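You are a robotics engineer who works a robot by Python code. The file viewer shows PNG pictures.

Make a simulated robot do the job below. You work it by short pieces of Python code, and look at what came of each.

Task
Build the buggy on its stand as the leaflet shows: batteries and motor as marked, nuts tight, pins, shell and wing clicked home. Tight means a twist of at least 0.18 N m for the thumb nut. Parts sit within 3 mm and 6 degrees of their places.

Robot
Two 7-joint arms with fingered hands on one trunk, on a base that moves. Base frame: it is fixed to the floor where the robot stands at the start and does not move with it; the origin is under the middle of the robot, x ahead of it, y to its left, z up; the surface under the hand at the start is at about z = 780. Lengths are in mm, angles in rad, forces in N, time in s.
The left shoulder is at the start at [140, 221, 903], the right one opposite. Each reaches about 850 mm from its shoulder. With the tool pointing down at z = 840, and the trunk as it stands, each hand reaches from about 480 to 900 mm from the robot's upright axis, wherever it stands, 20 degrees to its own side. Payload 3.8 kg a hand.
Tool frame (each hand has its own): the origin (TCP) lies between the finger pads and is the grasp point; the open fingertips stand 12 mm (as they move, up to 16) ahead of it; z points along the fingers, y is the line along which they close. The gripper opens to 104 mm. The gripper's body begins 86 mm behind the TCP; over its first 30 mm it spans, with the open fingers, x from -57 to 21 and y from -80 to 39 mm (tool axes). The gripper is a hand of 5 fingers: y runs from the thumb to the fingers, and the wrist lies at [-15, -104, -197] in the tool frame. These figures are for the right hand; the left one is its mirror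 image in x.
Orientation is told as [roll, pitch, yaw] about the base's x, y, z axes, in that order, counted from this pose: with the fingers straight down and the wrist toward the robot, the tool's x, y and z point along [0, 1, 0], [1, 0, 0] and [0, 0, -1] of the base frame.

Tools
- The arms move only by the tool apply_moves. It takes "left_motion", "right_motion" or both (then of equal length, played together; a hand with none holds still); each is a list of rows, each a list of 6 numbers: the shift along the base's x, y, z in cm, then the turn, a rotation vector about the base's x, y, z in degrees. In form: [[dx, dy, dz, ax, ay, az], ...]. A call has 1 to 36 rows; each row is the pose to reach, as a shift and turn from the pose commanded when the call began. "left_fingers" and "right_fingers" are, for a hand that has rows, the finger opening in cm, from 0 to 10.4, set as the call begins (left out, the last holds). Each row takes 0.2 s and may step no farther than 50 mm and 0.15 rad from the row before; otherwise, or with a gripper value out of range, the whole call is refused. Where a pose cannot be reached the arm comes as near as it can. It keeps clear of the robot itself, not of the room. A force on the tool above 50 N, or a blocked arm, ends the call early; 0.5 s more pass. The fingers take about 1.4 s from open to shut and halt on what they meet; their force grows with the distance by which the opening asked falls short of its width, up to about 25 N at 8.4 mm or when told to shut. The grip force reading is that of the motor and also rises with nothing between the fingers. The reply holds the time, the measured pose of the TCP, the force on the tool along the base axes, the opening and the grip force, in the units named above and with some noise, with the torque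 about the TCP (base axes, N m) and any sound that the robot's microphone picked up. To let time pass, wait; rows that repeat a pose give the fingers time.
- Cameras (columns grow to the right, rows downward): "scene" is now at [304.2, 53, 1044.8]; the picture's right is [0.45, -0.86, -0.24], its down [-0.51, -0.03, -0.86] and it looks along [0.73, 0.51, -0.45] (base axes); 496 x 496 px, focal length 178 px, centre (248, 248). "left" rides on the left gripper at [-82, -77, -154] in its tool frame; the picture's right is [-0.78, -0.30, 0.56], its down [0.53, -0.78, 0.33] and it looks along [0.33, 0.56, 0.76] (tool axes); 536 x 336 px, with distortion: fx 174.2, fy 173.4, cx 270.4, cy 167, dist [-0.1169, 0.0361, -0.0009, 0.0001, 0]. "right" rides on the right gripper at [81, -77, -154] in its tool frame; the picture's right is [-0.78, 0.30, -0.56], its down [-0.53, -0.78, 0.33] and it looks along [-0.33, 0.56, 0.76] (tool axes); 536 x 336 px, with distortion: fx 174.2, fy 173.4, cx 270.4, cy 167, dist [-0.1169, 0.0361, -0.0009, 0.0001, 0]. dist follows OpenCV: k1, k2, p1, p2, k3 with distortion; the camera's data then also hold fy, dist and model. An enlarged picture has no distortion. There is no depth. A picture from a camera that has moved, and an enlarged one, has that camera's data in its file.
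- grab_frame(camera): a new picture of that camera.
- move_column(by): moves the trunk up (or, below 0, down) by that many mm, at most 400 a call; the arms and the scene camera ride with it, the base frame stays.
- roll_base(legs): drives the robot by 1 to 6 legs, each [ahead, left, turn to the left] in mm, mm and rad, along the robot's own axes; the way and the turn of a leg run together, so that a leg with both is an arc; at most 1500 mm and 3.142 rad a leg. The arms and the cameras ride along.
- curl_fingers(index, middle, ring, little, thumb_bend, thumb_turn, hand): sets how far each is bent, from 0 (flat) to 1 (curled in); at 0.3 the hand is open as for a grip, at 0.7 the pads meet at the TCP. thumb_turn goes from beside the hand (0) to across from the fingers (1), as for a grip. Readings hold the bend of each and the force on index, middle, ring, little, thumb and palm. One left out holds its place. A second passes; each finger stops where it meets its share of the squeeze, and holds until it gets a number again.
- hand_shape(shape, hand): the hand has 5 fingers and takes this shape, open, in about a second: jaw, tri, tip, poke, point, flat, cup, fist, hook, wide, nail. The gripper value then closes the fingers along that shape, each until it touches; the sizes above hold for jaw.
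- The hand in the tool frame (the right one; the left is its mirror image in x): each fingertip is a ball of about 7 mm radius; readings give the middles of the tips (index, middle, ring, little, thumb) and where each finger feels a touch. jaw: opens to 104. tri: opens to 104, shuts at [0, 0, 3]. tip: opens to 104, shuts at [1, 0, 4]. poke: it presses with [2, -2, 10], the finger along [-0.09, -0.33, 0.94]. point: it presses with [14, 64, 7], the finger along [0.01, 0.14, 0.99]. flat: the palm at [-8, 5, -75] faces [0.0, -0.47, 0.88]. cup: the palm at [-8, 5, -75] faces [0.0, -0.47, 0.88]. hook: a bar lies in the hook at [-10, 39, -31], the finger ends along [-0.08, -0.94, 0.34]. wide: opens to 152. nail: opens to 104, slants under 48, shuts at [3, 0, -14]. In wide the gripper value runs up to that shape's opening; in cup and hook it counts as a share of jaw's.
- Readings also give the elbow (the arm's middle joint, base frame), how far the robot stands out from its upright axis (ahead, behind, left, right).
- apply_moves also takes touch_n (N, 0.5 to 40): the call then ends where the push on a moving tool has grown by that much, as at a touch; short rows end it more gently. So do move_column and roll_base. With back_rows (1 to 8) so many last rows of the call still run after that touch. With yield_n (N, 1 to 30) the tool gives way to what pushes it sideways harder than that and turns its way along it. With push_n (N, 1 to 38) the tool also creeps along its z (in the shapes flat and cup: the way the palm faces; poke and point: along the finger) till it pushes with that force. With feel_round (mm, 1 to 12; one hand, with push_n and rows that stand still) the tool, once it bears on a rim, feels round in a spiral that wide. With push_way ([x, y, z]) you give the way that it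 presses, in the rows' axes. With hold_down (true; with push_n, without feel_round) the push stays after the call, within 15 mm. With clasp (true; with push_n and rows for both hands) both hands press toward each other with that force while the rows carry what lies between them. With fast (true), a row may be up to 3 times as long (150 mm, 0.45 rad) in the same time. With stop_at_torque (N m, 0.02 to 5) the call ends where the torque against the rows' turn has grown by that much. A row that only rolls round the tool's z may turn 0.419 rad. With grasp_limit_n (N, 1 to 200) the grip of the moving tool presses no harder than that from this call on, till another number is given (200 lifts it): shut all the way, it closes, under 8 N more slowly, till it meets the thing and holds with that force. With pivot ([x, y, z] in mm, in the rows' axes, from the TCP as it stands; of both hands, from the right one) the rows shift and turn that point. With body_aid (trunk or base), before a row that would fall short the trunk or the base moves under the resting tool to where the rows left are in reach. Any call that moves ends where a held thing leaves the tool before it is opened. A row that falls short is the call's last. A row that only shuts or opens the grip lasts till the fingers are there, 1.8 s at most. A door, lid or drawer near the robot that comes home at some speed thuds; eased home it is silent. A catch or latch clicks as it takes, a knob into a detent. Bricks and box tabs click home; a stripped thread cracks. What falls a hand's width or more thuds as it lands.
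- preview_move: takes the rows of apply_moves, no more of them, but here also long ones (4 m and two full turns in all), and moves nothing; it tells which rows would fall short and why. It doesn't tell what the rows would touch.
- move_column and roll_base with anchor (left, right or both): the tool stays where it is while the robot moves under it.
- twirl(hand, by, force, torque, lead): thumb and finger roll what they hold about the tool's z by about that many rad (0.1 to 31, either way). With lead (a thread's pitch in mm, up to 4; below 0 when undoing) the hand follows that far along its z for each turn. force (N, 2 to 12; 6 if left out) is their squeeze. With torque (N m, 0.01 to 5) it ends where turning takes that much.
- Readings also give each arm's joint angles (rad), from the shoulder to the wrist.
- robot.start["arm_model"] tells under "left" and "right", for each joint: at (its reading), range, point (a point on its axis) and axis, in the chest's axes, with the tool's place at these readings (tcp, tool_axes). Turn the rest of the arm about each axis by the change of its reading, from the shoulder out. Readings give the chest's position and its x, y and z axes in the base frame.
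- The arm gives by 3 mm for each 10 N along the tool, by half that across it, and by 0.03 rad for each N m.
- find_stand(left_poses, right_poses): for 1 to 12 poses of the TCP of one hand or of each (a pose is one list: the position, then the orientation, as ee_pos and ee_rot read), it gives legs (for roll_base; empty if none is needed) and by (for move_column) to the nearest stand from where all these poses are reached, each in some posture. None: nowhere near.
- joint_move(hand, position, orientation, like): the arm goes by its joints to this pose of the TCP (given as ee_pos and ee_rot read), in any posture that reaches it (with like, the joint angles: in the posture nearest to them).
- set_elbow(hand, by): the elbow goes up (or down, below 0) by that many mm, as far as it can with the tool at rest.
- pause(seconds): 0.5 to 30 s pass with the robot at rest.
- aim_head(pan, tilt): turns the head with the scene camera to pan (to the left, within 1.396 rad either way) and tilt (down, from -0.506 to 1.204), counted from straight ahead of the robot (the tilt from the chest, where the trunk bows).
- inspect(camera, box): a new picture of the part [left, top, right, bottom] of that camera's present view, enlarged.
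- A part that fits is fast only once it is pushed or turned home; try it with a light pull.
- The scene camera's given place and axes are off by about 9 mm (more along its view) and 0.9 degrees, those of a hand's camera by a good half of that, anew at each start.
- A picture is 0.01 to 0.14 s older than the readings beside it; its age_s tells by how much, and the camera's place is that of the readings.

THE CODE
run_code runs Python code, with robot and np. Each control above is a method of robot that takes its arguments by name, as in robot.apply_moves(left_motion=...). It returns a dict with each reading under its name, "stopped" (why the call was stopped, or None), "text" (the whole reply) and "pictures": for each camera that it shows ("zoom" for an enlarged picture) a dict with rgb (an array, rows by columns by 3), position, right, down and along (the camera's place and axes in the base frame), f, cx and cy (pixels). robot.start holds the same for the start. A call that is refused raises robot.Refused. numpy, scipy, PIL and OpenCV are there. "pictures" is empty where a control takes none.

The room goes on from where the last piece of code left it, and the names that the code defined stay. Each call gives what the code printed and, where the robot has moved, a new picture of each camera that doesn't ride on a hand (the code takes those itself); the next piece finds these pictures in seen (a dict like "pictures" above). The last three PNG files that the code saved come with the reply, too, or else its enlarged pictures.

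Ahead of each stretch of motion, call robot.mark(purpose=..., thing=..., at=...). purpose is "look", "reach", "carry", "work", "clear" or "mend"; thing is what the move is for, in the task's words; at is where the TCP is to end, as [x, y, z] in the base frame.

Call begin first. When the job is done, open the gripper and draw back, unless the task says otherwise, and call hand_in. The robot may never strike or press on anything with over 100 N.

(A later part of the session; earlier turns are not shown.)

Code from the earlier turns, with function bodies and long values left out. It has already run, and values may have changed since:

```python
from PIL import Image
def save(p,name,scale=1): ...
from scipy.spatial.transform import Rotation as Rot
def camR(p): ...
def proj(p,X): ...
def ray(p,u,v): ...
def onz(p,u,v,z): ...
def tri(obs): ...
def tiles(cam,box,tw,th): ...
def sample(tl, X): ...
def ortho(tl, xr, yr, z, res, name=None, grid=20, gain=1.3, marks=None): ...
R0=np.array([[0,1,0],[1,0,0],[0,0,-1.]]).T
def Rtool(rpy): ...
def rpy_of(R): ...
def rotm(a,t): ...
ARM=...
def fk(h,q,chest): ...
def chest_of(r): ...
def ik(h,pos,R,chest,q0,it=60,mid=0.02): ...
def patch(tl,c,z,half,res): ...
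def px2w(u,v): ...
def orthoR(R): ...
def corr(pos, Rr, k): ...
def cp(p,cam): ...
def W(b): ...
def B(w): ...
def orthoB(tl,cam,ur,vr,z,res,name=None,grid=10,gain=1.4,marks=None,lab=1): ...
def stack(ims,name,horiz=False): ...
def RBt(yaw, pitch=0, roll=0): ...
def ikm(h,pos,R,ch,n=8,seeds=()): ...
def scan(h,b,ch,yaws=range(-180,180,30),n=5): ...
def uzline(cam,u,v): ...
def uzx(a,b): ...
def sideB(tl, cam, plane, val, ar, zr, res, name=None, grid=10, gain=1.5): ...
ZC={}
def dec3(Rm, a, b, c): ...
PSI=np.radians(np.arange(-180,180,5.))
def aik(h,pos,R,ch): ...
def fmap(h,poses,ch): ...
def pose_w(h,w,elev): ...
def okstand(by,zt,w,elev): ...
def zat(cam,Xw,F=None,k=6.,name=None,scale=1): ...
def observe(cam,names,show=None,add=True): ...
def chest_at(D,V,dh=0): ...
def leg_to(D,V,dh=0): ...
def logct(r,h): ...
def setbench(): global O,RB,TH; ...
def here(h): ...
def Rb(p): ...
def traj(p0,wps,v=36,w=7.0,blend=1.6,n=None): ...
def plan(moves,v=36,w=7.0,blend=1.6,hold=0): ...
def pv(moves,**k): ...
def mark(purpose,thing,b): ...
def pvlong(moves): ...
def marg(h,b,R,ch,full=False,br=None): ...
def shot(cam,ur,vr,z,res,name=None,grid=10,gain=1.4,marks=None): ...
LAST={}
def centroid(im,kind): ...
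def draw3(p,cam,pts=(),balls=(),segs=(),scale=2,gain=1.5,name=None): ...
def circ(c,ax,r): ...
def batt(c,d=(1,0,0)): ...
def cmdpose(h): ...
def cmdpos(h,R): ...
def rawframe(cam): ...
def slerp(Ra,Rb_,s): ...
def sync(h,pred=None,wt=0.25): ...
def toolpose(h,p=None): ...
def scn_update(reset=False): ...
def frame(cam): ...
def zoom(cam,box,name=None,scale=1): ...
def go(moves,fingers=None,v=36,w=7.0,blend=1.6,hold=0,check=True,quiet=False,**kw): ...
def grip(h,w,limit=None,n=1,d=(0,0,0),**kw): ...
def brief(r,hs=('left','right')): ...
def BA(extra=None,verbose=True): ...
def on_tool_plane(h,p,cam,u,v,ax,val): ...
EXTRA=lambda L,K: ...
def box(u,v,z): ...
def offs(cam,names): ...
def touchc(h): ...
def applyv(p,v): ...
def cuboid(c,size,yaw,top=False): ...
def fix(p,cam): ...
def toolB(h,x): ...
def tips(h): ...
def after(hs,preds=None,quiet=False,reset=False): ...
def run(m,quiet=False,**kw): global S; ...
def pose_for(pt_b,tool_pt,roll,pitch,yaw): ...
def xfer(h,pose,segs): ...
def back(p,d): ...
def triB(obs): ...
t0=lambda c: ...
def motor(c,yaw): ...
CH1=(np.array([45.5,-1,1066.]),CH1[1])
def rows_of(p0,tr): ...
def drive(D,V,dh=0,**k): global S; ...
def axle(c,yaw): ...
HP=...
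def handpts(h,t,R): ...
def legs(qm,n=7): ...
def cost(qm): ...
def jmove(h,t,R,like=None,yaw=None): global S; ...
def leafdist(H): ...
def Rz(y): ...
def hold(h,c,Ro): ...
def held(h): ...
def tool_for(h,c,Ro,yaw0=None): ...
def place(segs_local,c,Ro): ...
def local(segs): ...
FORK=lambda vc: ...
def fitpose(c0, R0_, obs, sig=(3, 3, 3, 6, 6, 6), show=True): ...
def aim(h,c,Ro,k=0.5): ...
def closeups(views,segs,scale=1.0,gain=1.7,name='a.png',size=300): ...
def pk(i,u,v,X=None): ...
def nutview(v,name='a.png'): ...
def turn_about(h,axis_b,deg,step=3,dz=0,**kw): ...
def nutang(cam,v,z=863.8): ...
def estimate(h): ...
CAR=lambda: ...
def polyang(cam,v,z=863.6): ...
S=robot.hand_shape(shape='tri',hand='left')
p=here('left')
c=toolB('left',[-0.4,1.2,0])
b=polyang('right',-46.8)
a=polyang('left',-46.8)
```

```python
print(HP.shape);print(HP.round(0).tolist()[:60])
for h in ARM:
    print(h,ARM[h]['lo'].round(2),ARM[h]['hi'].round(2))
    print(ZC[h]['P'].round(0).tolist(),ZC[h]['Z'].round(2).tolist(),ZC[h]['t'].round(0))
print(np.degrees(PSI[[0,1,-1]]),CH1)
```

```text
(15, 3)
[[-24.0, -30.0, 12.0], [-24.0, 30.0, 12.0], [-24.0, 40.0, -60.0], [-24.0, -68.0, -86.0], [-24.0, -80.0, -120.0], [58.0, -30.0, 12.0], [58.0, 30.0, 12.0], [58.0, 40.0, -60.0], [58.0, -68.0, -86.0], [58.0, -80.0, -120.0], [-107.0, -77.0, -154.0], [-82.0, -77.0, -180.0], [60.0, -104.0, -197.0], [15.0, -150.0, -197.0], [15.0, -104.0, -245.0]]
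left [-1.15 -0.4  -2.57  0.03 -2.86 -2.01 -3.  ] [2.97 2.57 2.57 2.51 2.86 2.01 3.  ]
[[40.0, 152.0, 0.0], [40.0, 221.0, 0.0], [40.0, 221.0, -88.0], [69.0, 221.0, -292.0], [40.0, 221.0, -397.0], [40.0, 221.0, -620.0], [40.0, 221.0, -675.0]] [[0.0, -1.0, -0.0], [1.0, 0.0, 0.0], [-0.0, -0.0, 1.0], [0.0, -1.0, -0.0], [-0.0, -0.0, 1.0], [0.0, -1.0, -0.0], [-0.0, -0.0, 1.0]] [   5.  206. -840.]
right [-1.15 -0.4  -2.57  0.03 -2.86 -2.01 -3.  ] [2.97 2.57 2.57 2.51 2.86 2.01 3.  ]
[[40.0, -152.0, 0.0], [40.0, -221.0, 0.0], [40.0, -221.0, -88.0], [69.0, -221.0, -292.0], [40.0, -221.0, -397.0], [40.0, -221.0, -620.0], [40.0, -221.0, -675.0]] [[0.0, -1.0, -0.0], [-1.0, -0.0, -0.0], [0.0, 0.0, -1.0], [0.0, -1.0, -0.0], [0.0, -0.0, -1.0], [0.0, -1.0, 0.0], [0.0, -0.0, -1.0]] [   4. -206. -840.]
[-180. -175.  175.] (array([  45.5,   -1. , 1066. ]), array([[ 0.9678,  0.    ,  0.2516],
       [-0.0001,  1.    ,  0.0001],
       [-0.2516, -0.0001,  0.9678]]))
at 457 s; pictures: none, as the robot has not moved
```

```python
def seg(a,b,r0,r1=None,n=4):
    r1=r1 or r0;return [list(np.array(a)+(np.array(b,float)-a)*s)+[r0+(r1-r0)*s] for s in np.linspace(0,1,n)]
def handmodel(w=61,shape='tri'):
    y=w/2+6.5;M=[]
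    for x in ([8,-8] if shape=='tri' else [3]):
        M+=seg([x,y,3.5],[x*1.1,y*0.75+26,-30],8,10)+seg([x*1.1,y*0.75+26,-30],[x*1.3,28,-80],10,13)+[[x,y+4,9,3.5]]
    if shape!='tri': M+=seg([-9,-2,-50],[-9,2,-32],8,9,2)+seg([-9,2,-32],[-10,25,-36],9,10,3)+seg([-10,25,-36],[-11,28,-80],10,13)
    M+=seg([0,-y-1,3],[0,-y*0.6-30,-25],9,12)+seg([0,-y*0.6-30,-25],[2,-35,-90],12,22)+[[0,-y-5,9,3.5]]
    M+=seg([-26,0,-38],[-29,24,-42],9,10,3)+seg([-29,24,-42],[-31,26,-82],10,13)+seg([-40,-2,-45],[-46,18,-48],9,10,3)+seg([-46,18,-48],[-46,20,-85],10,12)
    for x in(0,-18,-36): M+=seg([x,15,-92],[x*0.6-6,-45,-125],21,26)
    M+=seg([-15,-68,-135],[-15,-104,-197],40,56,3)
    M+=[[85,-83,-163,25]]+seg([80,-83,-163],[10,-85,-160],10,12)
    return np.array(M,float)
def handB(h,c,R,M):
    P=M[:,:3]*([1,1,1] if h=='right' else [-1,1,1]);return P@R.T+c,M[:,3]
ENV={'tray':[-122,305,-296,296,700,792.7],'bench':[-135,352,-900,900,730,780],'wallL':[-122,305,284,298,780,822],'wallR':[-122,305,-298,-284,780,822],'wallF':[292,306,-296,296,780,822],'lip':[-124,-112,-296,296,780,800],
 'car':[-40,37,-135,135,792,843],'deck':[-27,23,-90,90,843,853.5],'pegs':[-15,11,-84,84,853,868],'tower':[-12,8,115,133,840,851],'wall':[350,400,-900,900,700,1500],'leaf':[-55,130,340,700,780,1047],
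 'pins':[-92,-74,160,280,792,831],'shell':[62,238,195,265,792,845],'ant':[180,195,-247,-232,792,911],'wing':[158,258,-165,-123,792,846],'shelf':[139,352,-900,900,1282,1320]}
WH={'w1':(8.5,199.3),'w2':(126.5,140.6),'w3':(133.4,4.9),'w4':(219.2,-64.2)}
def clear(P,r,skip=(),wheels=None,extra={}):
    best=(1e9,None,None)
    for k,b in list(ENV.items())+list(extra.items()):
        if k in skip: continue
        b=np.array(b,float).reshape(3,2);q=np.maximum(b[:,0]-P,P-b[:,1]);d=np.linalg.norm(np.maximum(q,0),axis=1)+np.minimum(q.max(1),0)-r
        if d.min()<best[0]: best=(round(float(d.min()),1),k,int(d.argmin()))
    for k in (WH if wheels is None else wheels):
        q=np.c_[np.hypot(P[:,0]-WH[k][0],P[:,1]-WH[k][1])-30.5,P[:,2]-819.3];d=np.linalg.norm(np.maximum(q,0),axis=1)+np.minimum(q.max(1),0)-r
        if d.min()<best[0]: best=(round(float(d.min()),1),k,int(d.argmin()))
    return best
def axt(h,al): # wheel top axis in tool frame; al>0: top faces the curled side
    s=-1 if h=='right' else 1;return np.array([s*np.sin(np.radians(al)),0,-np.cos(np.radians(al))])
def R_from(a_t,a_b,y_b):
    F=np.array([a_t,[0,1.,0],np.cross(a_t,[0,1.,0])]).T;G=np.array([a_b,y_b,np.cross(a_b,y_b)]).T;return G@F.T
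def R_place(h,s,al,rho):
    o=np.array([s,0,0.])
    for sy in(1,-1):
        R=R_from(axt(h,al),o,np.array([0,sy,0.]))
        if R[2,2]<0: break
    return R_from(axt(h,al),o,np.array([0,sy*np.cos(np.radians(rho)),-np.sin(np.radians(rho))]))  # rho>0: fingers low, thumb high
def R_pick(h,al,psi): return R_from(axt(h,al),np.array([0,0,1.]),np.array([np.cos(np.radians(psi)),np.sin(np.radians(psi)),0]))
def eul(R,y0=0):
    e=Rot.from_matrix(R@R0.T).as_euler('xyz',degrees=True);e[2]+=360*np.round((y0-e[2])/360);return e
HM=handmodel(61);HMo=handmodel(76)
import time;t0=time.time()
for s in(1,-1):
  for vw in(75,-75):
    for h in('left','right'):
      for al in(55,45,35,-20,-35,-45):
        row=[]
        for rho in(-30,-15,0,15,30):
            R=R_place(h,s,al,rho);cs=[np.array([-1.6+s*d,vw,831.5]) for d in(53,105)]
            cl=min([clear(*handB(h,c,R,HMo),wheels=[]) for c in cs])
            m=[min(marg(h,c,RB@R,chest_at(D,-11)) for c in cs) for D in(450,498,560)]
            row.append('%4.0f %-5s '%cl[:2]+'/'.join('%4.1f'%x for x in m))
        print('far' if s>0 else 'near',vw,h[0],al,' | '.join(row))
print(time.time()-t0)
```

```text
far 75 l 55    2 shell  0.2/-1.0/-1.0 |   -2 car    0.3/-1.0/-1.0 |   -2 car    0.3/-1.0/-1.0 |   -2 car    0.4/-1.0/-1.0 |   -2 car    0.3/-1.0/-1.0
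far 75 l 45  -12 shell -1.0/-1.0/-1.0 |   -1 car   -1.0/-1.0/-1.0 |   -2 car   -1.0/-1.0/-1.0 |   -2 car   -1.0/-1.0/-1.0 |   -2 car   -1.0/-1.0/-1.0
far 75 l 35  -34 shell -1.0/-1.0/-1.0 |   -1 shell -1.0/-1.0/-1.0 |   -1 car   -1.0/-1.0/-1.0 |   -1 car   -1.0/-1.0/-1.0 |   -1 car   -1.0/-1.0/-1.0
far 75 l -20  -49 tray  -1.0/-1.0/-1.0 |  -31 tray  -1.0/-1.0/-1.0 |  -19 wallF -1.0/-1.0/-1.0 |  -15 wallF -1.0/-1.0/-1.0 |   -0 car   -1.0/-1.0/-1.0
far 75 l -35  -19 wallF -1.0/-1.0/-1.0 |  -12 wallF -1.0/-1.0/-1.0 |   -1 car   -1.0/-1.0/-1.0 |   -1 car   -1.0/-1.0/-1.0 |   -1 car   -1.0/-1.0/-1.0
far 75 l -45   -4 wallF -1.0/-1.0/-1.0 |   -1 car   -1.0/-1.0/-1.0 |   -2 car   -1.0/-1.0/-1.0 |   -2 car   -1.0/-1.0/-1.0 |   -2 car    0.0/-1.0/-1.0
far 75 r 55    4 car   -1.0/-1.0/-1.0 |   -2 car   -1.0/-1.0/-1.0 |   -2 car   -1.0/-1.0/-1.0 |   -2 car   -1.0/-1.0/-1.0 |   -2 car   -1.0/-1.0/-1.0
far 75 r 45    3 car   -1.0/-1.0/-1.0 |   -1 car   -1.0/-1.0/-1.0 |   -2 car   -1.0/-1.0/-1.0 |   -2 car   -1.0/-1.0/-1.0 |   -2 car   -1.0/-1.0/-1.0
far 75 r 35   -8 wallF -1.0/-1.0/-1.0 |   -0 car   -1.0/-1.0/-1.0 |   -1 car   -1.0/-1.0/-1.0 |   -1 car   -1.0/-1.0/-1.0 |   -1 car   -1.0/-1.0/-1.0
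far 75 r -20  -51 shell -1.0/-1.0/-1.0 |  -31 tray  -1.0/-1.0/-1.0 |  -19 wallF -1.0/-1.0/-1.0 |  -15 wallF -1.0/-1.0/-1.0 |   -0 car   -1.0/-1.0/-1.0
far 75 r -35  -19 wallF -1.0/-1.0/-1.0 |  -12 wallF -1.0/-1.0/-1.0 |   -1 car   -1.0/-1.0/-1.0 |   -1 car   -1.0/-1.0/-1.0 |   -1 car   -1.0/-1.0/-1.0
far 75 r -45   -4 shell -1.0/-1.0/-1.0 |   -1 car   -1.0/-1.0/-1.0 |   -2 car   -1.0/-1.0/-1.0 |   -2 car   -1.0/-1.0/-1.0 |   -2 car   -1.0/-1.0/-1.0
far -75 l 55    4 car   -1.0/-1.0/-1.0 |   -2 car    0.3/-1.0/-1.0 |   -2 car   -1.0/-1.0/-1.0 |   -2 car   -1.0/-1.0/-1.0 |   -3 wing  -1.0/-1.0/-1.0
far -75 l 45    3 car   -1.0/-1.0/-1.0 |   -1 car   -1.0/-1.0/-1.0 |   -2 car   -1.0/-1.0/-1.0 |   -2 car   -1.0/-1.0/-1.0 |   -9 wing  -1.0/-1.0/-1.0
far -75 l 35   -8 wallF -1.0/-1.0/-1.0 |   -0 car   -1.0/-1.0/-1.0 |   -1 car   -1.0/-1.0/-1.0 |   -8 wing  -1.0/-1.0/-1.0 |  -11 wing  -1.0/-1.0/-1.0
far -75 l -20  -49 tray  -1.0/-1.0/-1.0 |  -31 tray  -1.0/-1.0/-1.0 |  -32 wing  -1.0/-1.0/-1.0 |  -29 wing  -1.0/-1.0/-1.0 |  -19 wing  -1.0/-1.0/-1.0
far -75 l -35  -46 ant   -1.0/-1.0/-1.0 |  -29 wing  -1.0/-1.0/-1.0 |  -16 wing  -1.0/-1.0/-1.0 |   -1 car   -1.0/-1.0/-1.0 |   -1 car   -1.0/-1.0/-1.0
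far -75 l -45  -56 ant   -1.0/-1.0/-1.0 |  -14 ant   -1.0/-1.0/-1.0 |   -2 car   -1.0/-1.0/-1.0 |   -2 car   -1.0/-1.0/-1.0 |   -2 car   -1.0/-1.0/-1.0
far -75 r 55  -53 ant    0.3/-1.0/-1.0 |  -11 ant    0.4/-1.0/-1.0 |   -2 car    0.4/-1.0/-1.0 |   -2 car    0.4/-1.0/-1.0 |   -2 car    0.3/-1.0/-1.0
far -75 r 45  -49 ant   -1.0/-1.0/-1.0 |  -26 ant   -1.0/-1.0/-1.0 |   -2 car   -1.0/-1.0/-1.0 |   -2 car   -1.0/-1.0/-1.0 |   -2 car   -1.0/-1.0/-1.0
far -75 r 35  -32 wing  -1.0/-1.0/-1.0 |  -16 ant   -1.0/-1.0/-1.0 |   -1 car   -1.0/-1.0/-1.0 |   -1 car   -1.0/-1.0/-1.0 |   -1 car   -1.0/-1.0/-1.0
far -75 r -20  -49 tray  -1.0/-1.0/-1.0 |  -31 tray  -1.0/-1.0/-1.0 |  -19 wallF -1.0/-1.0/-1.0 |  -15 wallF -1.0/-1.0/-1.0 |  -13 wing  -1.0/-1.0/-1.0
far -75 r -35  -19 wallF -1.0/-1.0/-1.0 |  -12 wallF -1.0/-1.0/-1.0 |   -1 car   -1.0/-1.0/-1.0 |   -8 wing  -1.0/-1.0/-1.0 |  -11 wing  -1.0/-1.0/-1.0
far -75 r -45   -4 wallF -1.0/-1.0/-1.0 |   -1 car   -1.0/-1.0/-1.0 |   -2 car   -1.0/-1.0/-1.0 |   -2 car   -1.0/-1.0/-1.0 |   -9 wing  -1.0/-1.0/-1.0
near 75 l 55    1 lip    0.1/ 0.1/ 0.1 |   -2 car    0.2/ 0.2/ 0.2 |   -2 car    0.1/ 0.2/ 0.2 |   -2 car   -0.0/ 0.1/ 0.2 |   -5 lip   -0.2/-0.0/ 0.1
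near 75 l 45    1 lip    0.2/ 0.2/ 0.2 |   -1 car    0.2/ 0.2/ 0.2 |   -2 car    0.1/ 0.2/ 0.3 |   -2 car   -0.0/ 0.1/ 0.2 |   -5 lip   -0.2/-0.1/ 0.1
near 75 l 35    0 lip    0.3/ 0.3/ 0.3 |    0 car    0.2/ 0.3/ 0.3 |   -1 car    0.1/ 0.2/ 0.3 |   -1 car   -0.0/ 0.1/ 0.2 |   -4 lip   -0.1/-0.0/ 0.1
near 75 l -20   -1 lip   -0.1/-0.0/ 0.1 |    2 car   -0.2/-0.1/ 0.0 |   -0 car   -0.3/-0.2/-0.0 |   -0 car   -0.3/-0.2/-0.1 |   -6 lip   -0.3/-0.2/-0.1
near 75 l -35    0 lip   -0.2/-0.1/ 0.1 |    0 car   -0.3/-0.2/ 0.0 |   -1 car   -0.4/-0.2/-0.0 |   -1 car   -0.4/-0.2/-0.0 |   -4 lip   -0.3/-0.2/-0.0
near 75 l -45    1 lip   -0.2/-0.1/ 0.1 |   -1 car   -0.3/-0.1/ 0.0 |   -2 car   -0.3/-0.2/ 0.0 |   -2 car   -0.3/-0.2/ 0.0 |   -5 lip   -0.2/-0.1/ 0.1
near 75 r 55    1 lip   -0.2/-0.2/-0.2 |   -2 car   -0.1/-0.1/-0.1 |   -2 car    0.0/ 0.1/ 0.1 |   -2 car    0.2/ 0.2/ 0.3 |   -5 lip    0.3/ 0.4/ 0.4
near 75 r 45    1 lip   -0.1/-0.1/-0.1 |   -1 car   -0.1/-0.1/-0.1 |   -2 car   -0.1/ 0.0/ 0.1 |   -2 car    0.1/ 0.2/ 0.2 |   -5 lip    0.2/ 0.3/ 0.4
near 75 r 35    0 lip   -0.0/-0.0/-0.1 |    0 car   -0.0/-0.0/-0.0 |   -1 car   -0.0/-0.0/ 0.0 |   -1 car    0.0/ 0.1/ 0.1 |   -4 lip    0.1/ 0.2/ 0.3
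near 75 r -20   -1 lip    0.1/ 0.2/ 0.3 |    2 car    0.1/ 0.1/ 0.2 |   -0 car    0.0/ 0.0/-0.1 |   -0 car    0.1/ 0.1/-0.1 |   -6 lip    0.1/ 0.2/ 0.2
near 75 r -35    0 lip    0.0/ 0.1/ 0.2 |    0 car   -0.0/-0.1/-0.1 |   -1 car   -0.1/-0.1/-0.1 |   -1 car    0.1/ 0.2/ 0.3 |   -4 lip    0.2/ 0.3/ 0.3
near 75 r -45    1 lip   -0.0/ 0.1/ 0.2 |   -1 car   -0.2/-0.1/ 0.1 |   -2 car    0.0/ 0.1/ 0.2 |   -2 car    0.1/ 0.2/ 0.3 |   -5 lip    0.3/ 0.2/ 0.3
near -75 l 55    1 lip   -0.2/-0.2/-0.2 |   -2 car   -0.1/-0.0/-0.0 |   -2 car    0.1/ 0.1/ 0.1 |   -2 car    0.2/ 0.3/ 0.3 |   -5 lip    0.3/ 0.4/ 0.4
near -75 l 45    1 lip   -0.1/-0.1/-0.1 |   -1 car   -0.1/-0.1/-0.0 |   -2 car   -0.0/ 0.0/ 0.1 |   -2 car    0.1/ 0.2/ 0.3 |   -5 lip    0.3/ 0.3/ 0.4
near -75 l 35    0 lip    0.0/ 0.0/ 0.0 |    0 car    0.0/ 0.0/ 0.0 |   -1 car    0.0/ 0.0/ 0.1 |   -1 car    0.1/ 0.1/ 0.2 |   -4 lip    0.2/ 0.2/ 0.3
near -75 l -20   -1 lip    0.1/ 0.1/ 0.3 |    2 car   -0.0/ 0.1/ 0.2 |   -0 car   -0.0/ 0.0/ 0.2 |   -0 car   -0.0/ 0.1/ 0.2 |   -6 lip    0.1/ 0.1/ 0.2
near -75 l -35    0 lip   -0.0/ 0.0/ 0.2 |    0 car   -0.1/ 0.0/ 0.2 |   -1 car   -0.1/ 0.0/ 0.2 |   -1 car    0.0/ 0.1/ 0.2 |   -4 lip    0.1/ 0.2/ 0.3
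near -75 l -45    1 lip   -0.1/ 0.0/ 0.2 |   -1 car   -0.1/ 0.0/ 0.2 |   -2 car   -0.1/ 0.0/ 0.2 |   -2 car    0.0/ 0.1/ 0.3 |   -5 lip    0.2/ 0.3/ 0.4
near -75 r 55    1 lip    0.1/ 0.1/ 0.1 |   -2 car    0.2/ 0.2/ 0.2 |   -2 car    0.2/ 0.3/ 0.4 |   -2 car    0.0/ 0.1/ 0.3 |   -5 lip   -0.1/ 0.0/ 0.2
near -75 r 45    1 lip    0.2/ 0.2/ 0.2 |   -1 car    0.2/ 0.2/ 0.2 |   -2 car    0.2/ 0.3/ 0.3 |   -2 car    0.0/ 0.1/ 0.3 |   -5 lip   -0.1/-0.0/ 0.2
near -75 r 35    0 lip    0.3/ 0.3/ 0.3 |    0 car    0.3/ 0.2/ 0.2 |   -1 car    0.2/ 0.2/ 0.3 |   -1 car    0.1/ 0.1/ 0.3 |   -4 lip   -0.1/ 0.0/ 0.2
near -75 r -20   -1 lip   -0.1/-0.0/ 0.1 |    2 car   -0.2/-0.1/ 0.0 |   -0 car   -0.3/-0.2/-0.0 |   -0 car   -0.3/-0.2/-0.1 |   -6 lip   -0.3/-0.2/-0.1
near -75 r -35    0 lip   -0.2/-0.1/ 0.1 |    0 car   -0.3/-0.2/ 0.0 |   -1 car   -0.3/-0.2/-0.0 |   -1 car   -0.3/-0.2/-0.0 |   -4 lip   -0.2/-0.1/ 0.0
near -75 r -45    1 lip   -0.2/-0.1/ 0.1 |   -1 car   -0.3/-0.1/ 0.0 |   -2 car   -0.3/-0.2/ 0.0 |   -2 car   -0.3/-0.1/ 0.1 |   -5 lip   -0.2/-0.1/ 0.1
2.6476991176605225
at 457 s; pictures: none, as the robot has not moved
```

```python
shot('scene',[-130,10],[-140,290],815,3,'a.png',grid=20)
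tl=LAST['scene']
sideB(tl,'scene','u',-49,[-140,140],[780,880],4,'b.png')
sideB(tl,'scene','u',-83,[150,290],[780,850],8,'c.png',grid=5)
print(robot.start['chest position'],robot.start['chest axes'])
```

```text
[104.2, 0.5, 921.1] [[0.8861, -0.0001, -0.4635], [0.0, 1.0, -0.0001], [0.4635, 0.0001, 0.8861]]
at 457 s; pictures: a.png, b.png, c.png
```

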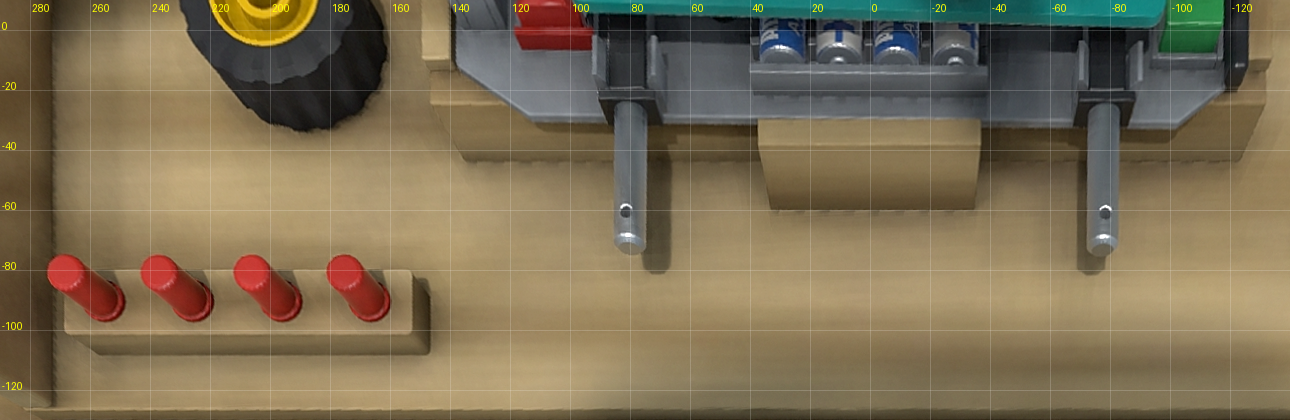

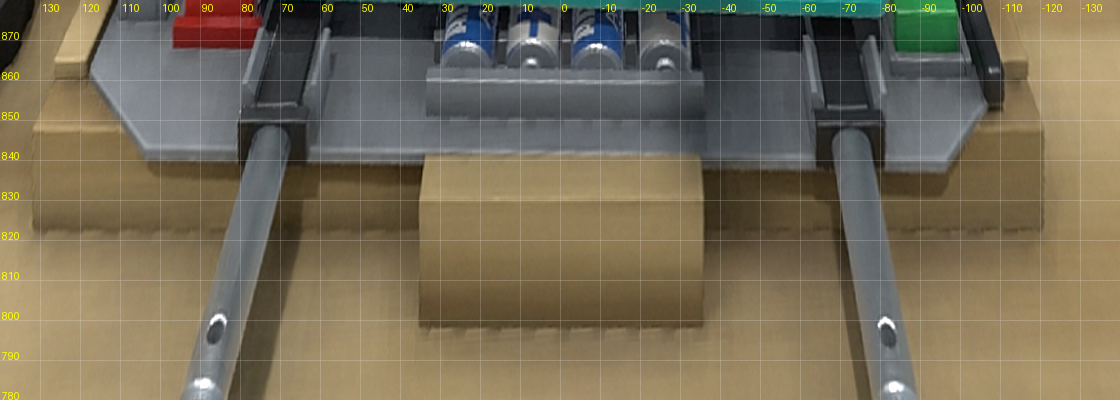

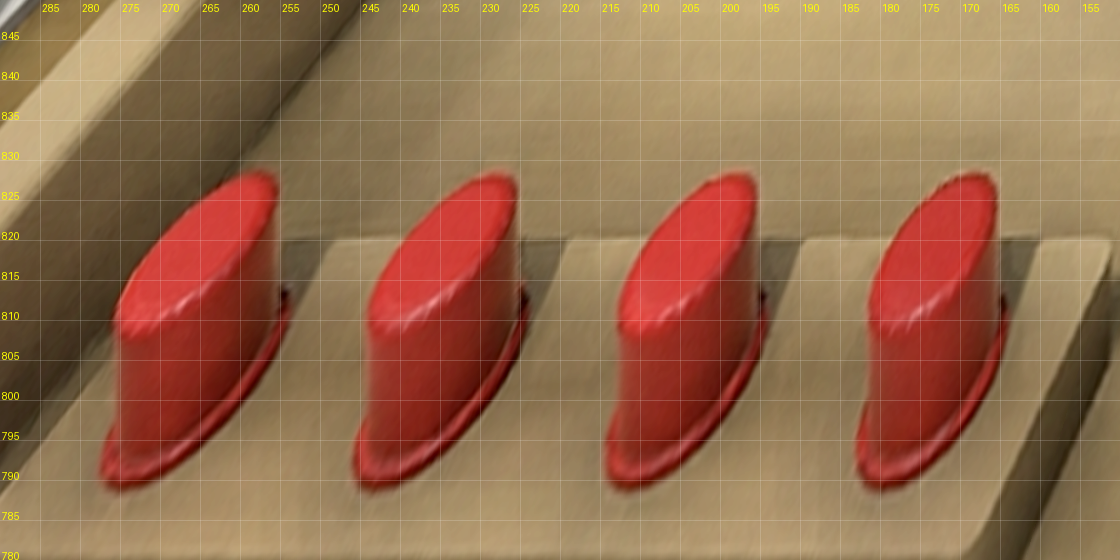

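```python
ENV.pop('car')
ENV.update({'plate':[-37,34,-112,128,792,826],'blocks':[-47,44,-36,36,792,826],'bay':[-31,28,-120,130,826,843],'pins':[-95,-80,160,266,792,826]})
def chest2(D,V,z=1066,dh=0):
    s=(z-921.1)/(1066-921.1);bow=np.radians(27.6+(14.6-27.6)*s);x=104.2+(45.5-104.2)*s
    Rz_=Rot.from_euler('z',TH+np.radians(dh)).as_matrix();return (W([-D,V,0])+Rz_@np.array([x,0,z]),Rz_@Rot.from_euler('y',bow).as_matrix())
def tcp_for(c,R,h,al,off=2.5): # TCP so that the ball centres' middle is off mm toward the top face
    return np.array(c,float)+R@(axt(h,al)*off-np.array([0,0,3.3]))
NAT=[1,3]
for s,vw,h in[(1,75,'left'),(1,-75,'left'),(1,-75,'right'),(-1,75,'left'),(-1,-75,'left'),(-1,-75,'right'),(-1,75,'right')]:
  print('far' if s>0 else 'near',vw,h,'   D,z = 450,1066 / 498,1066 / 450,1000/ 498,1000 / 498,930')
  for al in((55,50,45) if s>0 else (55,45,35)):
        row=[]
        for rho in(-20,-10,0,10,20):
            R=R_place(h,s,al,rho);cs=[tcp_for([-1.6+s*d,vw,831.5],R,h,al) for d in(53,100)]
            cl=min([clear(*handB(h,c,R,HMo),wheels=[]) for c in cs])
            m=[min(marg(h,c,RB@R,chest2(D,-11,z),br=NAT) for c in cs) for D,z in[(450,1066),(498,1066),(450,1000),(498,1000),(498,930)]]
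            row.append('%3.0f %-4s '%(cl[0],cl[1][:4])+'/'.join('%2d'%(x*10) if x>-1 else ' .' for x in m))
        print('  ',al,' | '.join(row))
```

```text
far 75 left    D,z = 450,1066 / 498,1066 / 450,1000/ 498,1000 / 498,930
   55  11 plat  2/ ./ 3/ 1/ 2 |  10 bloc  3/ ./ 3/ 1/ 2 |   2 bloc  3/ ./ 3/ 1/ 2 |  -4 bloc  3/ ./ 3/ 1/ 1 |  -5 bloc  3/ ./ 3/ ./ 1
   50  11 plat  1/ ./ 2/ ./ 1 |  10 bloc  2/ ./ 2/ ./ 1 |   3 bloc  2/ ./ 2/ ./ 1 |  -4 bloc  2/ ./ 2/ ./ 1 |  -4 bloc  2/ ./ 2/ ./ 0
   45  11 plat  ./ ./ 1/ ./ 0 |   9 bloc  ./ ./ 2/ ./ 0 |   4 bloc  ./ ./ 2/ ./ 0 |  -3 bloc  ./ ./ 2/ ./ 0 |  -4 bloc  ./ ./ 1/ ./ .
far -75 left    D,z = 450,1066 / 498,1066 / 450,1000/ 498,1000 / 498,930
   55   1 bloc  3/ ./ 4/ ./ 3 |   1 bloc  3/ ./ 4/ ./ 3 |   3 bloc  ./ ./ 4/ ./ 2 |   7 plat  ./ ./ 3/ ./ . |   4 wing  ./ ./ 2/ ./ .
   50   1 bloc  ./ ./ 3/ ./ 2 |   1 bloc  ./ ./ 3/ ./ . |   3 bloc  ./ ./ 3/ ./ . |   8 plat  ./ ./ 2/ ./ . |   4 wing  ./ ./ ./ ./ .
   45   1 bloc  ./ ./ 2/ ./ . |   1 bloc  ./ ./ 2/ ./ . |   3 bloc  ./ ./ 2/ ./ . |   5 wing  ./ ./ ./ ./ . |  -2 wing  ./ ./ ./ ./ .
far -75 right    D,z = 450,1066 / 498,1066 / 450,1000/ 498,1000 / 498,930
   55 -24 ant   3/ ./ 3/ 1/ 2 |   6 ant   3/ ./ 3/ 1/ 2 |   2 bloc  3/ ./ 3/ 1/ 2 |  -4 bloc  3/ ./ 3/ 1/ 2 |  -5 bloc  3/ ./ 3/ ./ 1
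   50 -34 ant   1/ ./ 2/ ./ 1 |  -3 ant   2/ ./ 3/ ./ 1 |   3 bloc  2/ ./ 3/ ./ 1 |  -4 bloc  2/ ./ 2/ ./ 1 |  -4 bloc  2/ ./ 2/ ./ 0
   45 -36 ant   ./ ./ 2/ ./ 0 | -10 ant   ./ ./ 2/ ./ 0 |   4 bloc  ./ ./ 2/ ./ 0 |  -3 bloc  ./ ./ 2/ ./ . |  -4 bloc  ./ ./ 1/ ./ .
near 75 left    D,z = 450,1066 / 498,1066 / 450,1000/ 498,1000 / 498,930
   55   1 bloc  1/ 1/ 1/ 1/ 0 |   1 bloc  2/ 2/ 1/ 2/ 0 |   3 bloc  1/ 2/ 0/ 1/ 0 |   6 plat  0/ 1/ 0/ 0/ 0 |   4 lip   0/ 0/-1/ 0/ 0
   45   1 bloc  2/ 1/ 1/ 1/ 0 |   1 bloc  1/ 2/ 0/ 1/ 0 |   3 bloc  1/ 1/ 0/ 0/ 0 |   7 plat  0/ 0/ 0/ 0/ 0 |   3 lip   0/ 0/-1/ 0/ 0
   35   1 bloc  2/ 2/ 1/ 1/ 1 |   1 bloc  2/ 2/ 0/ 1/ 0 |   2 bloc  1/ 1/ 0/ 0/ 0 |   7 plat  0/ 1/ 0/ 0/ 0 |   3 lip   0/ 0/-1/ 0/-1
near -75 left    D,z = 450,1066 / 498,1066 / 450,1000/ 498,1000 / 498,930
   55   9 lip  -1/-1/-1/ 0/ 0 |  10 bloc  0/ 0/ 0/ 0/ 0 |   2 bloc  0/ 0/ 0/ 1/ 0 |  -4 bloc  1/ 2/ 1/ 2/ 1 |  -5 bloc  2/ 3/ 3/ 3/ 2
   45   9 lip   0/ 0/-1/-1/ 0 |   9 bloc  0/ 0/ 0/ 0/ 0 |   4 bloc  0/ 0/ 0/ 0/ 0 |  -3 bloc  0/ 1/ 1/ 1/ 1 |  -4 bloc  1/ 2/ 2/ 2/ 1
   35   9 lip   0/ 0/ 0/ 0/-1 |   7 bloc  0/ 0/ 0/ 0/ 0 |   5 bloc  0/ 0/ 0/ 0/ 0 |  -3 bloc  0/ 0/ 0/ 0/ 0 |  -3 bloc  0/ 1/ 0/ 1/ 1
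near -75 right    D,z = 450,1066 / 498,1066 / 450,1000/ 498,1000 / 498,930
   55   1 bloc  1/ 1/ 1/ 1/ 0 |   1 bloc  2/ 2/ 2/ 2/ 0 |   3 bloc  1/ 2/ 1/ 1/ 0 |   8 plat  0/ 1/ 0/ 1/ 1 |   4 lip   0/ 0/ 0/ 0/ 0
   45   1 bloc  1/ 1/ 1/ 1/ 0 |   1 bloc  1/ 1/ 1/ 2/ 0 |   3 bloc  1/ 2/ 0/ 1/ 0 |   8 bloc  0/ 1/ 0/ 0/ 0 |   3 lip   0/ 0/ 0/ 0/ 0
   35   1 bloc  2/ 2/ 2/ 1/ 0 |   1 bloc  2/ 2/ 1/ 1/ 0 |   2 bloc  1/ 2/ 0/ 1/ 0 |   8 bloc  1/ 1/ 0/ 0/ 0 |   3 lip   0/ 0/ 0/ 0/ 0
near 75 right    D,z = 450,1066 / 498,1066 / 450,1000/ 498,1000 / 498,930
   55   9 lip  -1/-1/-1/-1/-1 |  10 bloc  0/ 0/ 0/ 0/ 0 |   2 bloc  0/ 0/ 0/ 0/ 0 |  -4 bloc  1/ 1/ 1/ 1/ 1 |  -5 bloc  2/ 2/ 2/ 2/ 1
   45   9 lip  -1/-1/-1/-1/-1 |   9 bloc -1/ 0/-1/ 0/ 0 |   4 bloc  0/ 0/ 0/ 0/ 0 |  -3 bloc  0/ 0/ 0/ 1/ 1 |  -4 bloc  1/ 2/ 1/ 2/ 1
   35   9 lip   0/ 0/-1/-1/-1 |   7 bloc  0/ 0/-1/-1/ 0 |   5 bloc  0/ 0/ 0/ 0/ 0 |  -3 bloc  0/ 0/ 0/ 0/ 0 |  -3 bloc  0/ 1/ 0/ 1/ 1
at 457 s; pictures: none, as the robot has not moved
```

```python
def m2(h,c,R,ch,br):
    r=aik(h,W(c),RB@R,ch)
    if r is None: return (-1,0,None,None)
    M=r[1][br].max(0);E=B(r[2]);ok=(E[:,2]>880)&~((E[:,1]>280)&(E[:,0]>-110)&(E[:,2]<1110))
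    M=np.where(ok,M,-1);i=M.argmax();k=r[1][br][:,i].argmax();return (M[i],(M>0.05).sum()*5,r[0][br][k,i],E[i])
t0=time.time()
for h,br in[('left',[1,3]),('right',[0,2])]:
  for al in(50,-40):
    res=[]
    for D in(460,520,580):
      for V in(-300,-150,0,150,300):
        for z in(1066,1200):
          ch=chest2(D,V,z) if z<1100 else chest2(D,V,z)
          o=[]
          for vw in(75,-75):
            b=(-2,)
            for rho in(-10,5,20):
              R=R_place(h,-1,al,rho);c=tcp_for([-1.6-70,vw,831.5],R,h,al);m=m2(h,c,R,ch,br)
              if m[0]>b[0]: b=(m[0],m[1],rho,m[2])
            o.append(b)
          res.append((min(o[0][0],o[1][0]),D,V,z,o))
    res.sort(key=lambda x:-x[0]);print(h,br,al)
    for r in res[:5]: print('   %.2f'%r[0],r[1:4],[(round(float(x[0]),2),int(x[1]),x[2],x[3].round(1).tolist()) for x in r[4]])
print(time.time()-t0)
```

```text
left [1, 3] 50
   0.52 (580, -300, 1200) [(0.63, 120, -10, [-0.0, 0.4, -0.2, 1.9, -0.6, -1.3, 2.0]), (0.52, 120, 20, [0.0, 0.2, -0.2, 2.0, -0.3, -1.5, 2.1])]
   0.44 (520, -300, 1200) [(0.44, 115, -10, [-0.1, 0.8, -0.4, 2.1, -0.4, -1.6, 2.4]), (0.48, 105, -10, [-0.1, 0.1, -0.4, 2.0, -1.0, -1.5, 2.1])]
   0.43 (520, -150, 1200) [(0.48, 105, -10, [-0.1, 0.1, -0.4, 2.0, -1.0, -1.5, 2.1]), (0.43, 135, 20, [1.6, 0.4, -2.1, 2.0, 0.8, -1.6, -2.5])]
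   0.37 (580, -150, 1200) [(0.52, 120, 20, [0.0, 0.2, -0.2, 2.0, -0.3, -1.5, 2.1]), (0.37, 135, 20, [0.2, -0.0, -0.6, 1.8, -0.5, -1.6, 2.4])]
   0.36 (460, -150, 1200) [(0.36, 85, -10, [-0.2, 0.3, -0.5, 2.2, -1.0, -1.6, 2.2]), (0.37, 160, 20, [-0.2, 0.0, -0.7, 2.1, -0.8, -1.6, 2.4])]
left [1, 3] -40
   0.72 (580, -300, 1200) [(0.79, 270, 5, [-0.1, 0.8, 0.1, 1.6, 1.6, -0.9, -2.2]), (0.72, 140, -10, [0.2, 1.1, -0.6, 1.8, 2.1, -0.4, -2.2])]
   0.63 (580, -150, 1200) [(0.72, 140, -10, [0.2, 1.1, -0.6, 1.8, 2.1, -0.4, -2.2]), (0.63, 150, -10, [1.3, 0.9, -1.9, 1.9, -0.8, -0.3, 1.1])]
   0.63 (580, 0, 1200) [(0.63, 150, -10, [1.3, 0.9, -1.9, 1.9, -0.8, -0.3, 1.1]), (0.77, 155, -10, [1.1, 0.5, -1.8, 1.7, -0.2, -0.5, 0.5])]
   0.53 (520, -300, 1200) [(0.7, 215, -10, [-0.2, 0.5, 0.5, 1.7, 1.6, -1.3, -2.3]), (0.53, 165, -10, [-0.2, 1.2, -0.3, 2.0, 2.2, -0.3, -2.3])]
   0.51 (520, 150, 1200) [(0.64, 175, 20, [1.3, 0.3, -1.9, 1.9, 0.3, -1.0, 0.0]), (0.51, 160, -10, [0.9, 0.1, -1.6, 1.5, -0.2, -0.7, 0.2])]
right [0, 2] 50
   0.47 (580, 150, 1200) [(0.5, 120, 20, [1.5, 0.4, -2.1, 1.8, -2.4, 1.5, 0.4]), (0.47, 120, -10, [0.1, 0.1, -0.4, 1.8, 2.2, 1.5, -1.1])]
   0.47 (580, 300, 1200) [(0.47, 120, -10, [0.1, 0.1, -0.4, 1.8, 2.2, 1.5, -1.1]), (0.47, 90, -10, [-0.0, 0.1, 0.0, 1.9, 2.4, 1.2, -1.3])]
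   0.44 (520, 300, 1200) [(0.48, 105, -10, [-0.1, 0.1, -0.4, 2.0, 2.1, 1.5, -1.1]), (0.44, 85, -10, [-0.2, 0.2, -0.0, 2.1, 2.4, 1.3, -1.2])]
   0.43 (520, 150, 1200) [(0.43, 120, 20, [1.6, 0.4, -2.1, 2.0, -2.4, 1.6, 0.6]), (0.48, 105, -10, [-0.1, 0.1, -0.4, 2.0, 2.1, 1.5, -1.1])]
   0.37 (580, 0, 1200) [(0.37, 105, 20, [1.3, -0.0, -1.8, 1.4, -2.4, 1.6, 0.3]), (0.5, 120, 20, [1.5, 0.4, -2.1, 1.8, -2.4, 1.5, 0.4])]
right [0, 2] -40
   0.72 (580, 300, 1200) [(0.72, 155, -10, [1.1, 1.3, -1.7, 1.8, 0.3, 0.2, -0.2]), (1.04, 215, -10, [0.8, 1.4, -1.4, 1.5, -0.0, 0.7, 0.1])]
   0.63 (580, 150, 1200) [(0.63, 140, -10, [0.4, 0.8, -0.8, 1.9, -2.2, 0.3, 2.0]), (0.72, 155, -10, [1.1, 1.3, -1.7, 1.8, 0.3, 0.2, -0.2])]
   0.53 (520, 300, 1200) [(0.53, 170, -10, [1.2, 1.4, -1.9, 2.0, 0.7, 0.2, -0.6]), (0.85, 240, -10, [-0.2, 1.5, -0.4, 1.7, 0.1, 0.6, 0.0])]
   0.44 (520, 150, 1200) [(0.44, 130, -10, [1.3, 1.0, -2.0, 2.1, 2.4, 0.4, -2.2]), (0.53, 170, -10, [1.2, 1.4, -1.9, 2.0, 0.7, 0.2, -0.6])]
   0.37 (460, 300, 1200) [(0.37, 185, -10, [-0.4, 1.5, -0.4, 2.1, 0.7, 0.2, -0.7]), (0.7, 230, -10, [-0.3, 1.8, -0.7, 1.8, 0.7, 0.7, -0.5])]
2.859637498855591
at 457 s; pictures: none, as the robot has not moved
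```

```python
HMp=handmodel(82)
def picks(h,br,w,al,ch,wheels,step=15):
    out=[]
    for psi in range(-180,180,step):
        R=R_pick(h,al,psi);c=tcp_for([*WH[w],806],R,h,al)
        P,r=handB(h,c,R,HMp);keep=np.linalg.norm(P-c,axis=1)>0
        tipm=HMp[:,2]>-5
        cl=clear(P[~tipm],r[~tipm],wheels=[x for x in wheels if x!=w]);c2=clear(P[tipm],r[tipm],skip=('tray','bench'),wheels=[x for x in wheels if x!=w])
        cl=min(cl,c2)
        if cl[0]<3: continue
        m=m2(h,c,R,ch,br)
        if m[0]>0.1: out.append('%d(c%.0f m%.1f)'%(psi,cl[0],m[0]))
    return ' '.join(out)
for h,br in[('left',[1,3]),('right',[0,2])]:
  for D,V,z in[(498,-11,1066),(450,-11,1030),(560,-11,1180)]:
    print('==',h,D,V,z)
    for w in WH:
        for al in(55,45,-42):
            s=picks(h,br,w,al,chest2(D,V,z),list(WH))
            if s: print('  ',w,al,s)
```

```text
== left 498 -11 1066
   w2 55 15(c7 m0.3) 30(c7 m0.2)
   w2 45 -45(c8 m0.6) 15(c9 m0.4) 30(c9 m0.3) 45(c8 m0.2)
   w2 -42 135(c6 m0.2)
   w3 55 0(c4 m0.2)
   w3 45 -120(c9 m1.0) -75(c9 m0.7) -60(c9 m0.7) -15(c3 m0.5) 0(c7 m0.3) 15(c9 m0.1)
   w3 -42 -45(c10 m0.8) -30(c10 m1.0) -15(c10 m1.0) 0(c10 m0.8) 15(c5 m0.7)
   w4 45 -120(c4 m0.6)
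   w4 -42 15(c10 m0.8) 30(c10 m0.7) 45(c5 m0.6)
== left 450 -11 1030
   w2 55 15(c7 m0.3) 30(c7 m0.2)
   w2 45 -45(c8 m0.3) 15(c9 m0.3) 30(c9 m0.3) 45(c8 m0.2)
   w2 -42 135(c6 m0.2) 150(c10 m0.1)
   w3 55 0(c4 m0.2)
   w3 45 -120(c9 m0.7) -75(c9 m0.4) -60(c9 m0.5) -15(c3 m0.4) 0(c7 m0.3) 15(c9 m0.2)
   w3 -42 -75(c7 m0.4) -60(c4 m0.4) -45(c10 m0.9) -30(c10 m0.9) -15(c10 m0.7) 0(c10 m0.5) 15(c5 m0.4)
   w4 55 -150(c7 m0.5)
   w4 45 -150(c9 m0.5) -135(c9 m0.7)
   w4 -42 15(c10 m0.8) 30(c10 m0.3) 45(c5 m0.6)
== left 560 -11 1180
   w1 -42 45(c5 m0.7) 60(c8 m0.7)
   w2 45 -45(c8 m0.9)
   w3 45 -75(c9 m0.7) -60(c9 m0.6)
   w3 -42 0(c10 m0.7) 15(c5 m0.8)
== right 498 -11 1066
   w1 55 60(c5 m0.1) 75(c7 m0.2)
   w1 45 60(c7 m0.2) 75(c6 m0.3)
   w2 55 150(c7 m0.5)
   w2 45 135(c8 m0.6) 150(c9 m0.4)
   w2 -42 0(c10 m0.5) 15(c10 m0.7) 30(c10 m0.2) 45(c8 m0.3)
   w3 55 120(c7 m1.0) 135(c7 m1.0) 150(c7 m0.8) 165(c5 m0.2)
   w3 45 60(c9 m0.3) 75(c9 m0.3) 120(c9 m1.0) 135(c9 m0.9) 150(c9 m0.8)
   w3 -42 -15(c4 m0.3) 0(c8 m0.7) 15(c8 m0.5)
   w4 55 15(c7 m0.3)
   w4 45 15(c9 m0.4) 30(c9 m0.5)
== right 450 -11 1030
   w1 55 60(c5 m0.1) 75(c7 m0.2)
   w1 45 60(c7 m0.2) 75(c6 m0.3)
   w2 55 150(c7 m0.7) 165(c7 m0.6)
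   w2 45 135(c8 m0.7) 150(c9 m0.6) 165(c9 m0.5)
   w2 -42 0(c10 m0.4) 15(c10 m0.8) 30(c10 m0.5) 45(c8 m0.3)
   w3 55 120(c7 m0.6) 135(c7 m0.8) 150(c7 m1.0) 165(c5 m0.7)
   w3 45 60(c9 m0.4) 75(c9 m0.3) 120(c9 m0.7) 135(c9 m0.9) 150(c9 m0.9) 165(c6 m0.6)
   w3 -42 -15(c4 m0.3) 0(c8 m0.6) 15(c8 m0.7) 60(c8 m0.5) 75(c10 m0.5)
   w4 55 15(c7 m0.4)
   w4 45 15(c9 m0.5) 30(c9 m0.5)
   w4 -42 -120(c3 m0.1)
== right 560 -11 1180
   w1 55 75(c7 m0.1)
   w1 45 75(c6 m0.2)
   w3 45 60(c9 m0.3) 75(c9 m0.4)
   w3 -42 -15(c4 m0.5) 0(c8 m0.3)
at 457 s; pictures: none, as the robot has not moved
```

```python
def bestpick(h,br,w,al,ch,wheels,psis,cmin=5):
    b=(-1,None,None)
    for psi in psis:
        R=R_pick(h,al,psi);c=tcp_for([*WH[w],806],R,h,al)
        P,r=handB(h,c,R,HMp);tipm=HMp[:,2]>-5;ws=[x for x in wheels if x!=w]
        cl=min(clear(P[~tipm],r[~tipm],wheels=ws),clear(P[tipm],r[tipm],skip=('tray','bench'),wheels=ws))
        if cl[0]<cmin: continue
        m=m2(h,c,R,ch,br)
        if m[0]>b[0]: b=(round(float(m[0]),2),psi,cl[0],int(m[1]))
    return b
def pl(h,br,s,vw,al,rho,ch):
    R=R_place(h,s,al,rho);ms=[m2(h,tcp_for([-1.6+s*d,vw,831.5],R,h,al),R,ch,br) for d in(53,105)];m=min(ms,key=lambda x:x[0]);return (round(float(m[0]),2),int(m[1]))
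h='left'
for D in(540,580,620):
  for V in(-11,-80):
    for z in(1066,1130,1190):
        ch=chest2(D,V,z)
        print(D,V,z,'w1',bestpick(h,NAT,'w1',-42,ch,list(WH),range(-30,91,10)),'NL',pl(h,NAT,-1,75,-42,-10,ch),'w3',bestpick(h,NAT,'w3',-42,ch,list(WH),range(-90,61,10)),'w2',bestpick(h,NAT,'w2',-42,ch,['w2','w3','w4'],range(-90,91,10)),'NR',pl(h,NAT,-1,-75,-42,8,ch))
for D in(450,470):
  for V in(-11,-70):
    for z in(960,1010,1066):
      for al in (50,55):
        ch=chest2(D,V,z)
        print(D,V,z,al,'w2',bestpick(h,NAT,'w2',al,ch,['w2','w4'],range(-150,31,10)),'FL',pl(h,NAT,1,75,al,-10,ch),'w4',bestpick(h,NAT,'w4',al,ch,['w4'],range(-170,31,10)),'FR',pl(h,NAT,1,-75,al,6,ch))
```

```text
540 -11 1066 w1 (0.25, 70, 5.9, 45) NL (-0.07, 0) w3 (1.05, 0, 9.8, 90) w2 (-1, None, None) NR (0.17, 115)
540 -11 1130 w1 (0.44, 70, 5.9, 60) NL (0.13, 110) w3 (0.96, 10, 9.8, 155) w2 (-1, None, None) NR (0.32, 120)
540 -11 1190 w1 (0.66, 70, 5.9, 120) NL (0.35, 140) w3 (0.8, 10, 9.8, 165) w2 (-1, None, None) NR (0.5, 170)
540 -80 1066 w1 (0.23, 50, 8.2, 75) NL (-0.04, 0) w3 (1.13, -10, 9.8, 85) w2 (-1, None, None) NR (0.02, 0)
540 -80 1130 w1 (0.43, 50, 8.2, 95) NL (0.16, 115) w3 (1.1, 10, 9.8, 160) w2 (-1, None, None) NR (0.18, 95)
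540 -80 1190 w1 (0.65, 50, 8.2, 140) NL (0.37, 150) w3 (0.95, 10, 9.8, 175) w2 (-1, None, None) NR (0.37, 155)
580 -11 1066 w1 (0.39, 70, 5.9, 50) NL (0.06, 85) w3 (0.97, 10, 9.8, 95) w2 (-1, None, None) NR (0.28, 120)
580 -11 1130 w1 (0.56, 70, 5.9, 65) NL (0.26, 105) w3 (0.84, 10, 9.8, 170) w2 (-1, None, None) NR (0.43, 115)
580 -11 1190 w1 (0.78, 60, 7.7, 130) NL (0.48, 145) w3 (0.62, 10, 9.8, 175) w2 (-1, None, None) NR (0.61, 165)
580 -80 1066 w1 (0.37, 50, 8.2, 75) NL (0.09, 95) w3 (1.11, 10, 9.8, 95) w2 (-1, None, None) NR (0.14, 85)
580 -80 1130 w1 (0.57, 50, 8.2, 90) NL (0.28, 115) w3 (0.98, 10, 9.8, 170) w2 (-1, None, None) NR (0.3, 100)
580 -80 1190 w1 (0.8, 50, 8.2, 145) NL (0.5, 150) w3 (0.69, 10, 9.8, 220) w2 (-1, None, None) NR (0.49, 160)
620 -11 1066 w1 (0.5, 60, 7.7, 60) NL (0.2, 85) w3 (0.85, 10, 9.8, 125) w2 (-1, None, None) NR (0.4, 110)
620 -11 1130 w1 (0.7, 60, 7.7, 75) NL (0.39, 100) w3 (0.66, 10, 9.8, 170) w2 (-1, None, None) NR (0.55, 115)
620 -11 1190 w1 (0.94, 50, 8.2, 145) NL (0.61, 150) w3 (-1, None, None) w2 (-1, None, None) NR (0.75, 165)
620 -80 1066 w1 (0.52, 70, 5.9, 60) NL (0.22, 90) w3 (0.99, 10, 9.8, 110) w2 (-1, None, None) NR (0.27, 90)
620 -80 1130 w1 (0.73, 50, 8.2, 90) NL (0.41, 115) w3 (0.77, 10, 9.8, 195) w2 (-1, None, None) NR (0.43, 100)
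620 -80 1190 w1 (0.96, 50, 8.2, 155) NL (0.63, 145) w3 (-1, None, None) w2 (-1, None, None) NR (0.63, 155)
450 -11 960 50 w2 (0.28, 10, 7.8, 45) FL (-0.05, 0) w4 (0.64, -150, 7.8, 20) FR (0.32, 75)
450 -11 960 55 w2 (0.28, 10, 6.7, 40) FL (-0.07, 0) w4 (0.43, -160, 6.7, 50) FR (0.4, 85)
450 -11 1010 50 w2 (0.28, 10, 7.8, 50) FL (-0.01, 0) w4 (0.71, -140, 7.8, 15) FR (0.21, 115)
450 -11 1010 55 w2 (0.28, 10, 6.7, 45) FL (-0.04, 0) w4 (0.53, -150, 6.7, 70) FR (0.38, 100)
450 -11 1066 50 w2 (0.34, -50, 7.8, 70) FL (0.15, 55) w4 (0.81, -120, 5.4, 40) FR (-1.0, 0)
450 -11 1066 55 w2 (0.29, 10, 6.7, 45) FL (0.3, 85) w4 (0.88, -120, 6.1, 35) FR (-1.0, 0)
450 -70 960 50 w2 (0.28, 10, 7.8, 40) FL (-0.04, 0) w4 (0.59, -150, 7.8, 50) FR (0.32, 65)
450 -70 960 55 w2 (0.26, 10, 6.7, 35) FL (-0.03, 0) w4 (0.58, -150, 6.7, 35) FR (0.39, 75)
450 -70 1010 50 w2 (0.28, 10, 7.8, 45) FL (0.19, 45) w4 (1.01, -120, 5.4, 15) FR (0.31, 75)
450 -70 1010 55 w2 (0.27, 10, 6.7, 40) FL (0.14, 15) w4 (0.97, -120, 6.1, 20) FR (0.39, 80)
450 -70 1066 50 w2 (0.31, -50, 7.8, 80) FL (-1.0, 0) w4 (0.94, -120, 5.4, 65) FR (-1.0, 0)
450 -70 1066 55 w2 (0.29, 10, 6.7, 45) FL (0.24, 60) w4 (0.93, -120, 6.1, 60) FR (0.34, 110)
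470 -11 960 50 w2 (0.31, 10, 7.8, 45) FL (-0.06, 0) w4 (0.6, -150, 7.8, 60) FR (-1.0, 0)
470 -11 960 55 w2 (0.27, 10, 6.7, 40) FL (-0.03, 0) w4 (0.57, -150, 6.7, 40) FR (0.31, 85)
470 -11 1010 50 w2 (0.31, 10, 7.8, 50) FL (0.12, 10) w4 (0.72, -130, 7.8, 20) FR (-1.0, 0)
470 -11 1010 55 w2 (0.28, 10, 6.7, 40) FL (0.12, 15) w4 (0.87, -120, 6.1, 10) FR (-1.0, 0)
470 -11 1066 50 w2 (0.41, -50, 7.8, 75) FL (-1.0, 0) w4 (0.79, -120, 5.4, 80) FR (-1.0, 0)
470 -11 1066 55 w2 (0.29, 10, 6.7, 50) FL (-1.0, 0) w4 (0.81, -120, 6.1, 70) FR (-1.0, 0)
470 -70 960 50 w2 (0.31, 10, 7.8, 45) FL (0.15, 35) w4 (0.72, -140, 7.8, 45) FR (0.24, 60)
470 -70 960 55 w2 (0.25, 10, 6.7, 40) FL (0.1, 10) w4 (0.63, -140, 6.7, 10) FR (0.32, 75)
470 -70 1010 50 w2 (0.31, 10, 7.8, 50) FL (0.1, 25) w4 (0.96, -120, 5.4, 45) FR (-1.0, 0)
470 -70 1010 55 w2 (0.28, 10, 6.7, 40) FL (0.21, 50) w4 (1.0, -120, 6.1, 45) FR (0.3, 85)
470 -70 1066 50 w2 (0.38, -50, 7.8, 80) FL (-1.0, 0) w4 (0.89, -120, 5.4, 80) FR (-1.0, 0)
470 -70 1066 55 w2 (0.32, 10, 6.7, 55) FL (-1.0, 0) w4 (0.86, -120, 6.1, 65) FR (-1.0, 0)
at 457 s; pictures: none, as the robot has not moved
```

```python
print(robot.start['stands out'],S['stands out'])
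F=frame('scene');Fr=frame('right')
ims=[]
for z in(200,300):
    ims.append(orthoB(F,'scene',[-500,0],[-350,350],z,0.9,grid=50,gain=1.8));ims.append(orthoB(Fr,'right',[-500,0],[-350,350],z,0.9,grid=50,gain=2.2))
a=stack(ims[:2],'a.png',True);b=stack(ims[2:],'b.png',True)
Image.fromarray(F['rgb']).resize((992,992),Image.LANCZOS).save('c.png')
```

```text
[632.0, 316.0, 559.0, 317.0] [559.0, 383.0, 429.0, 567.0]
at 457 s; pictures: a.png, b.png, c.png
```

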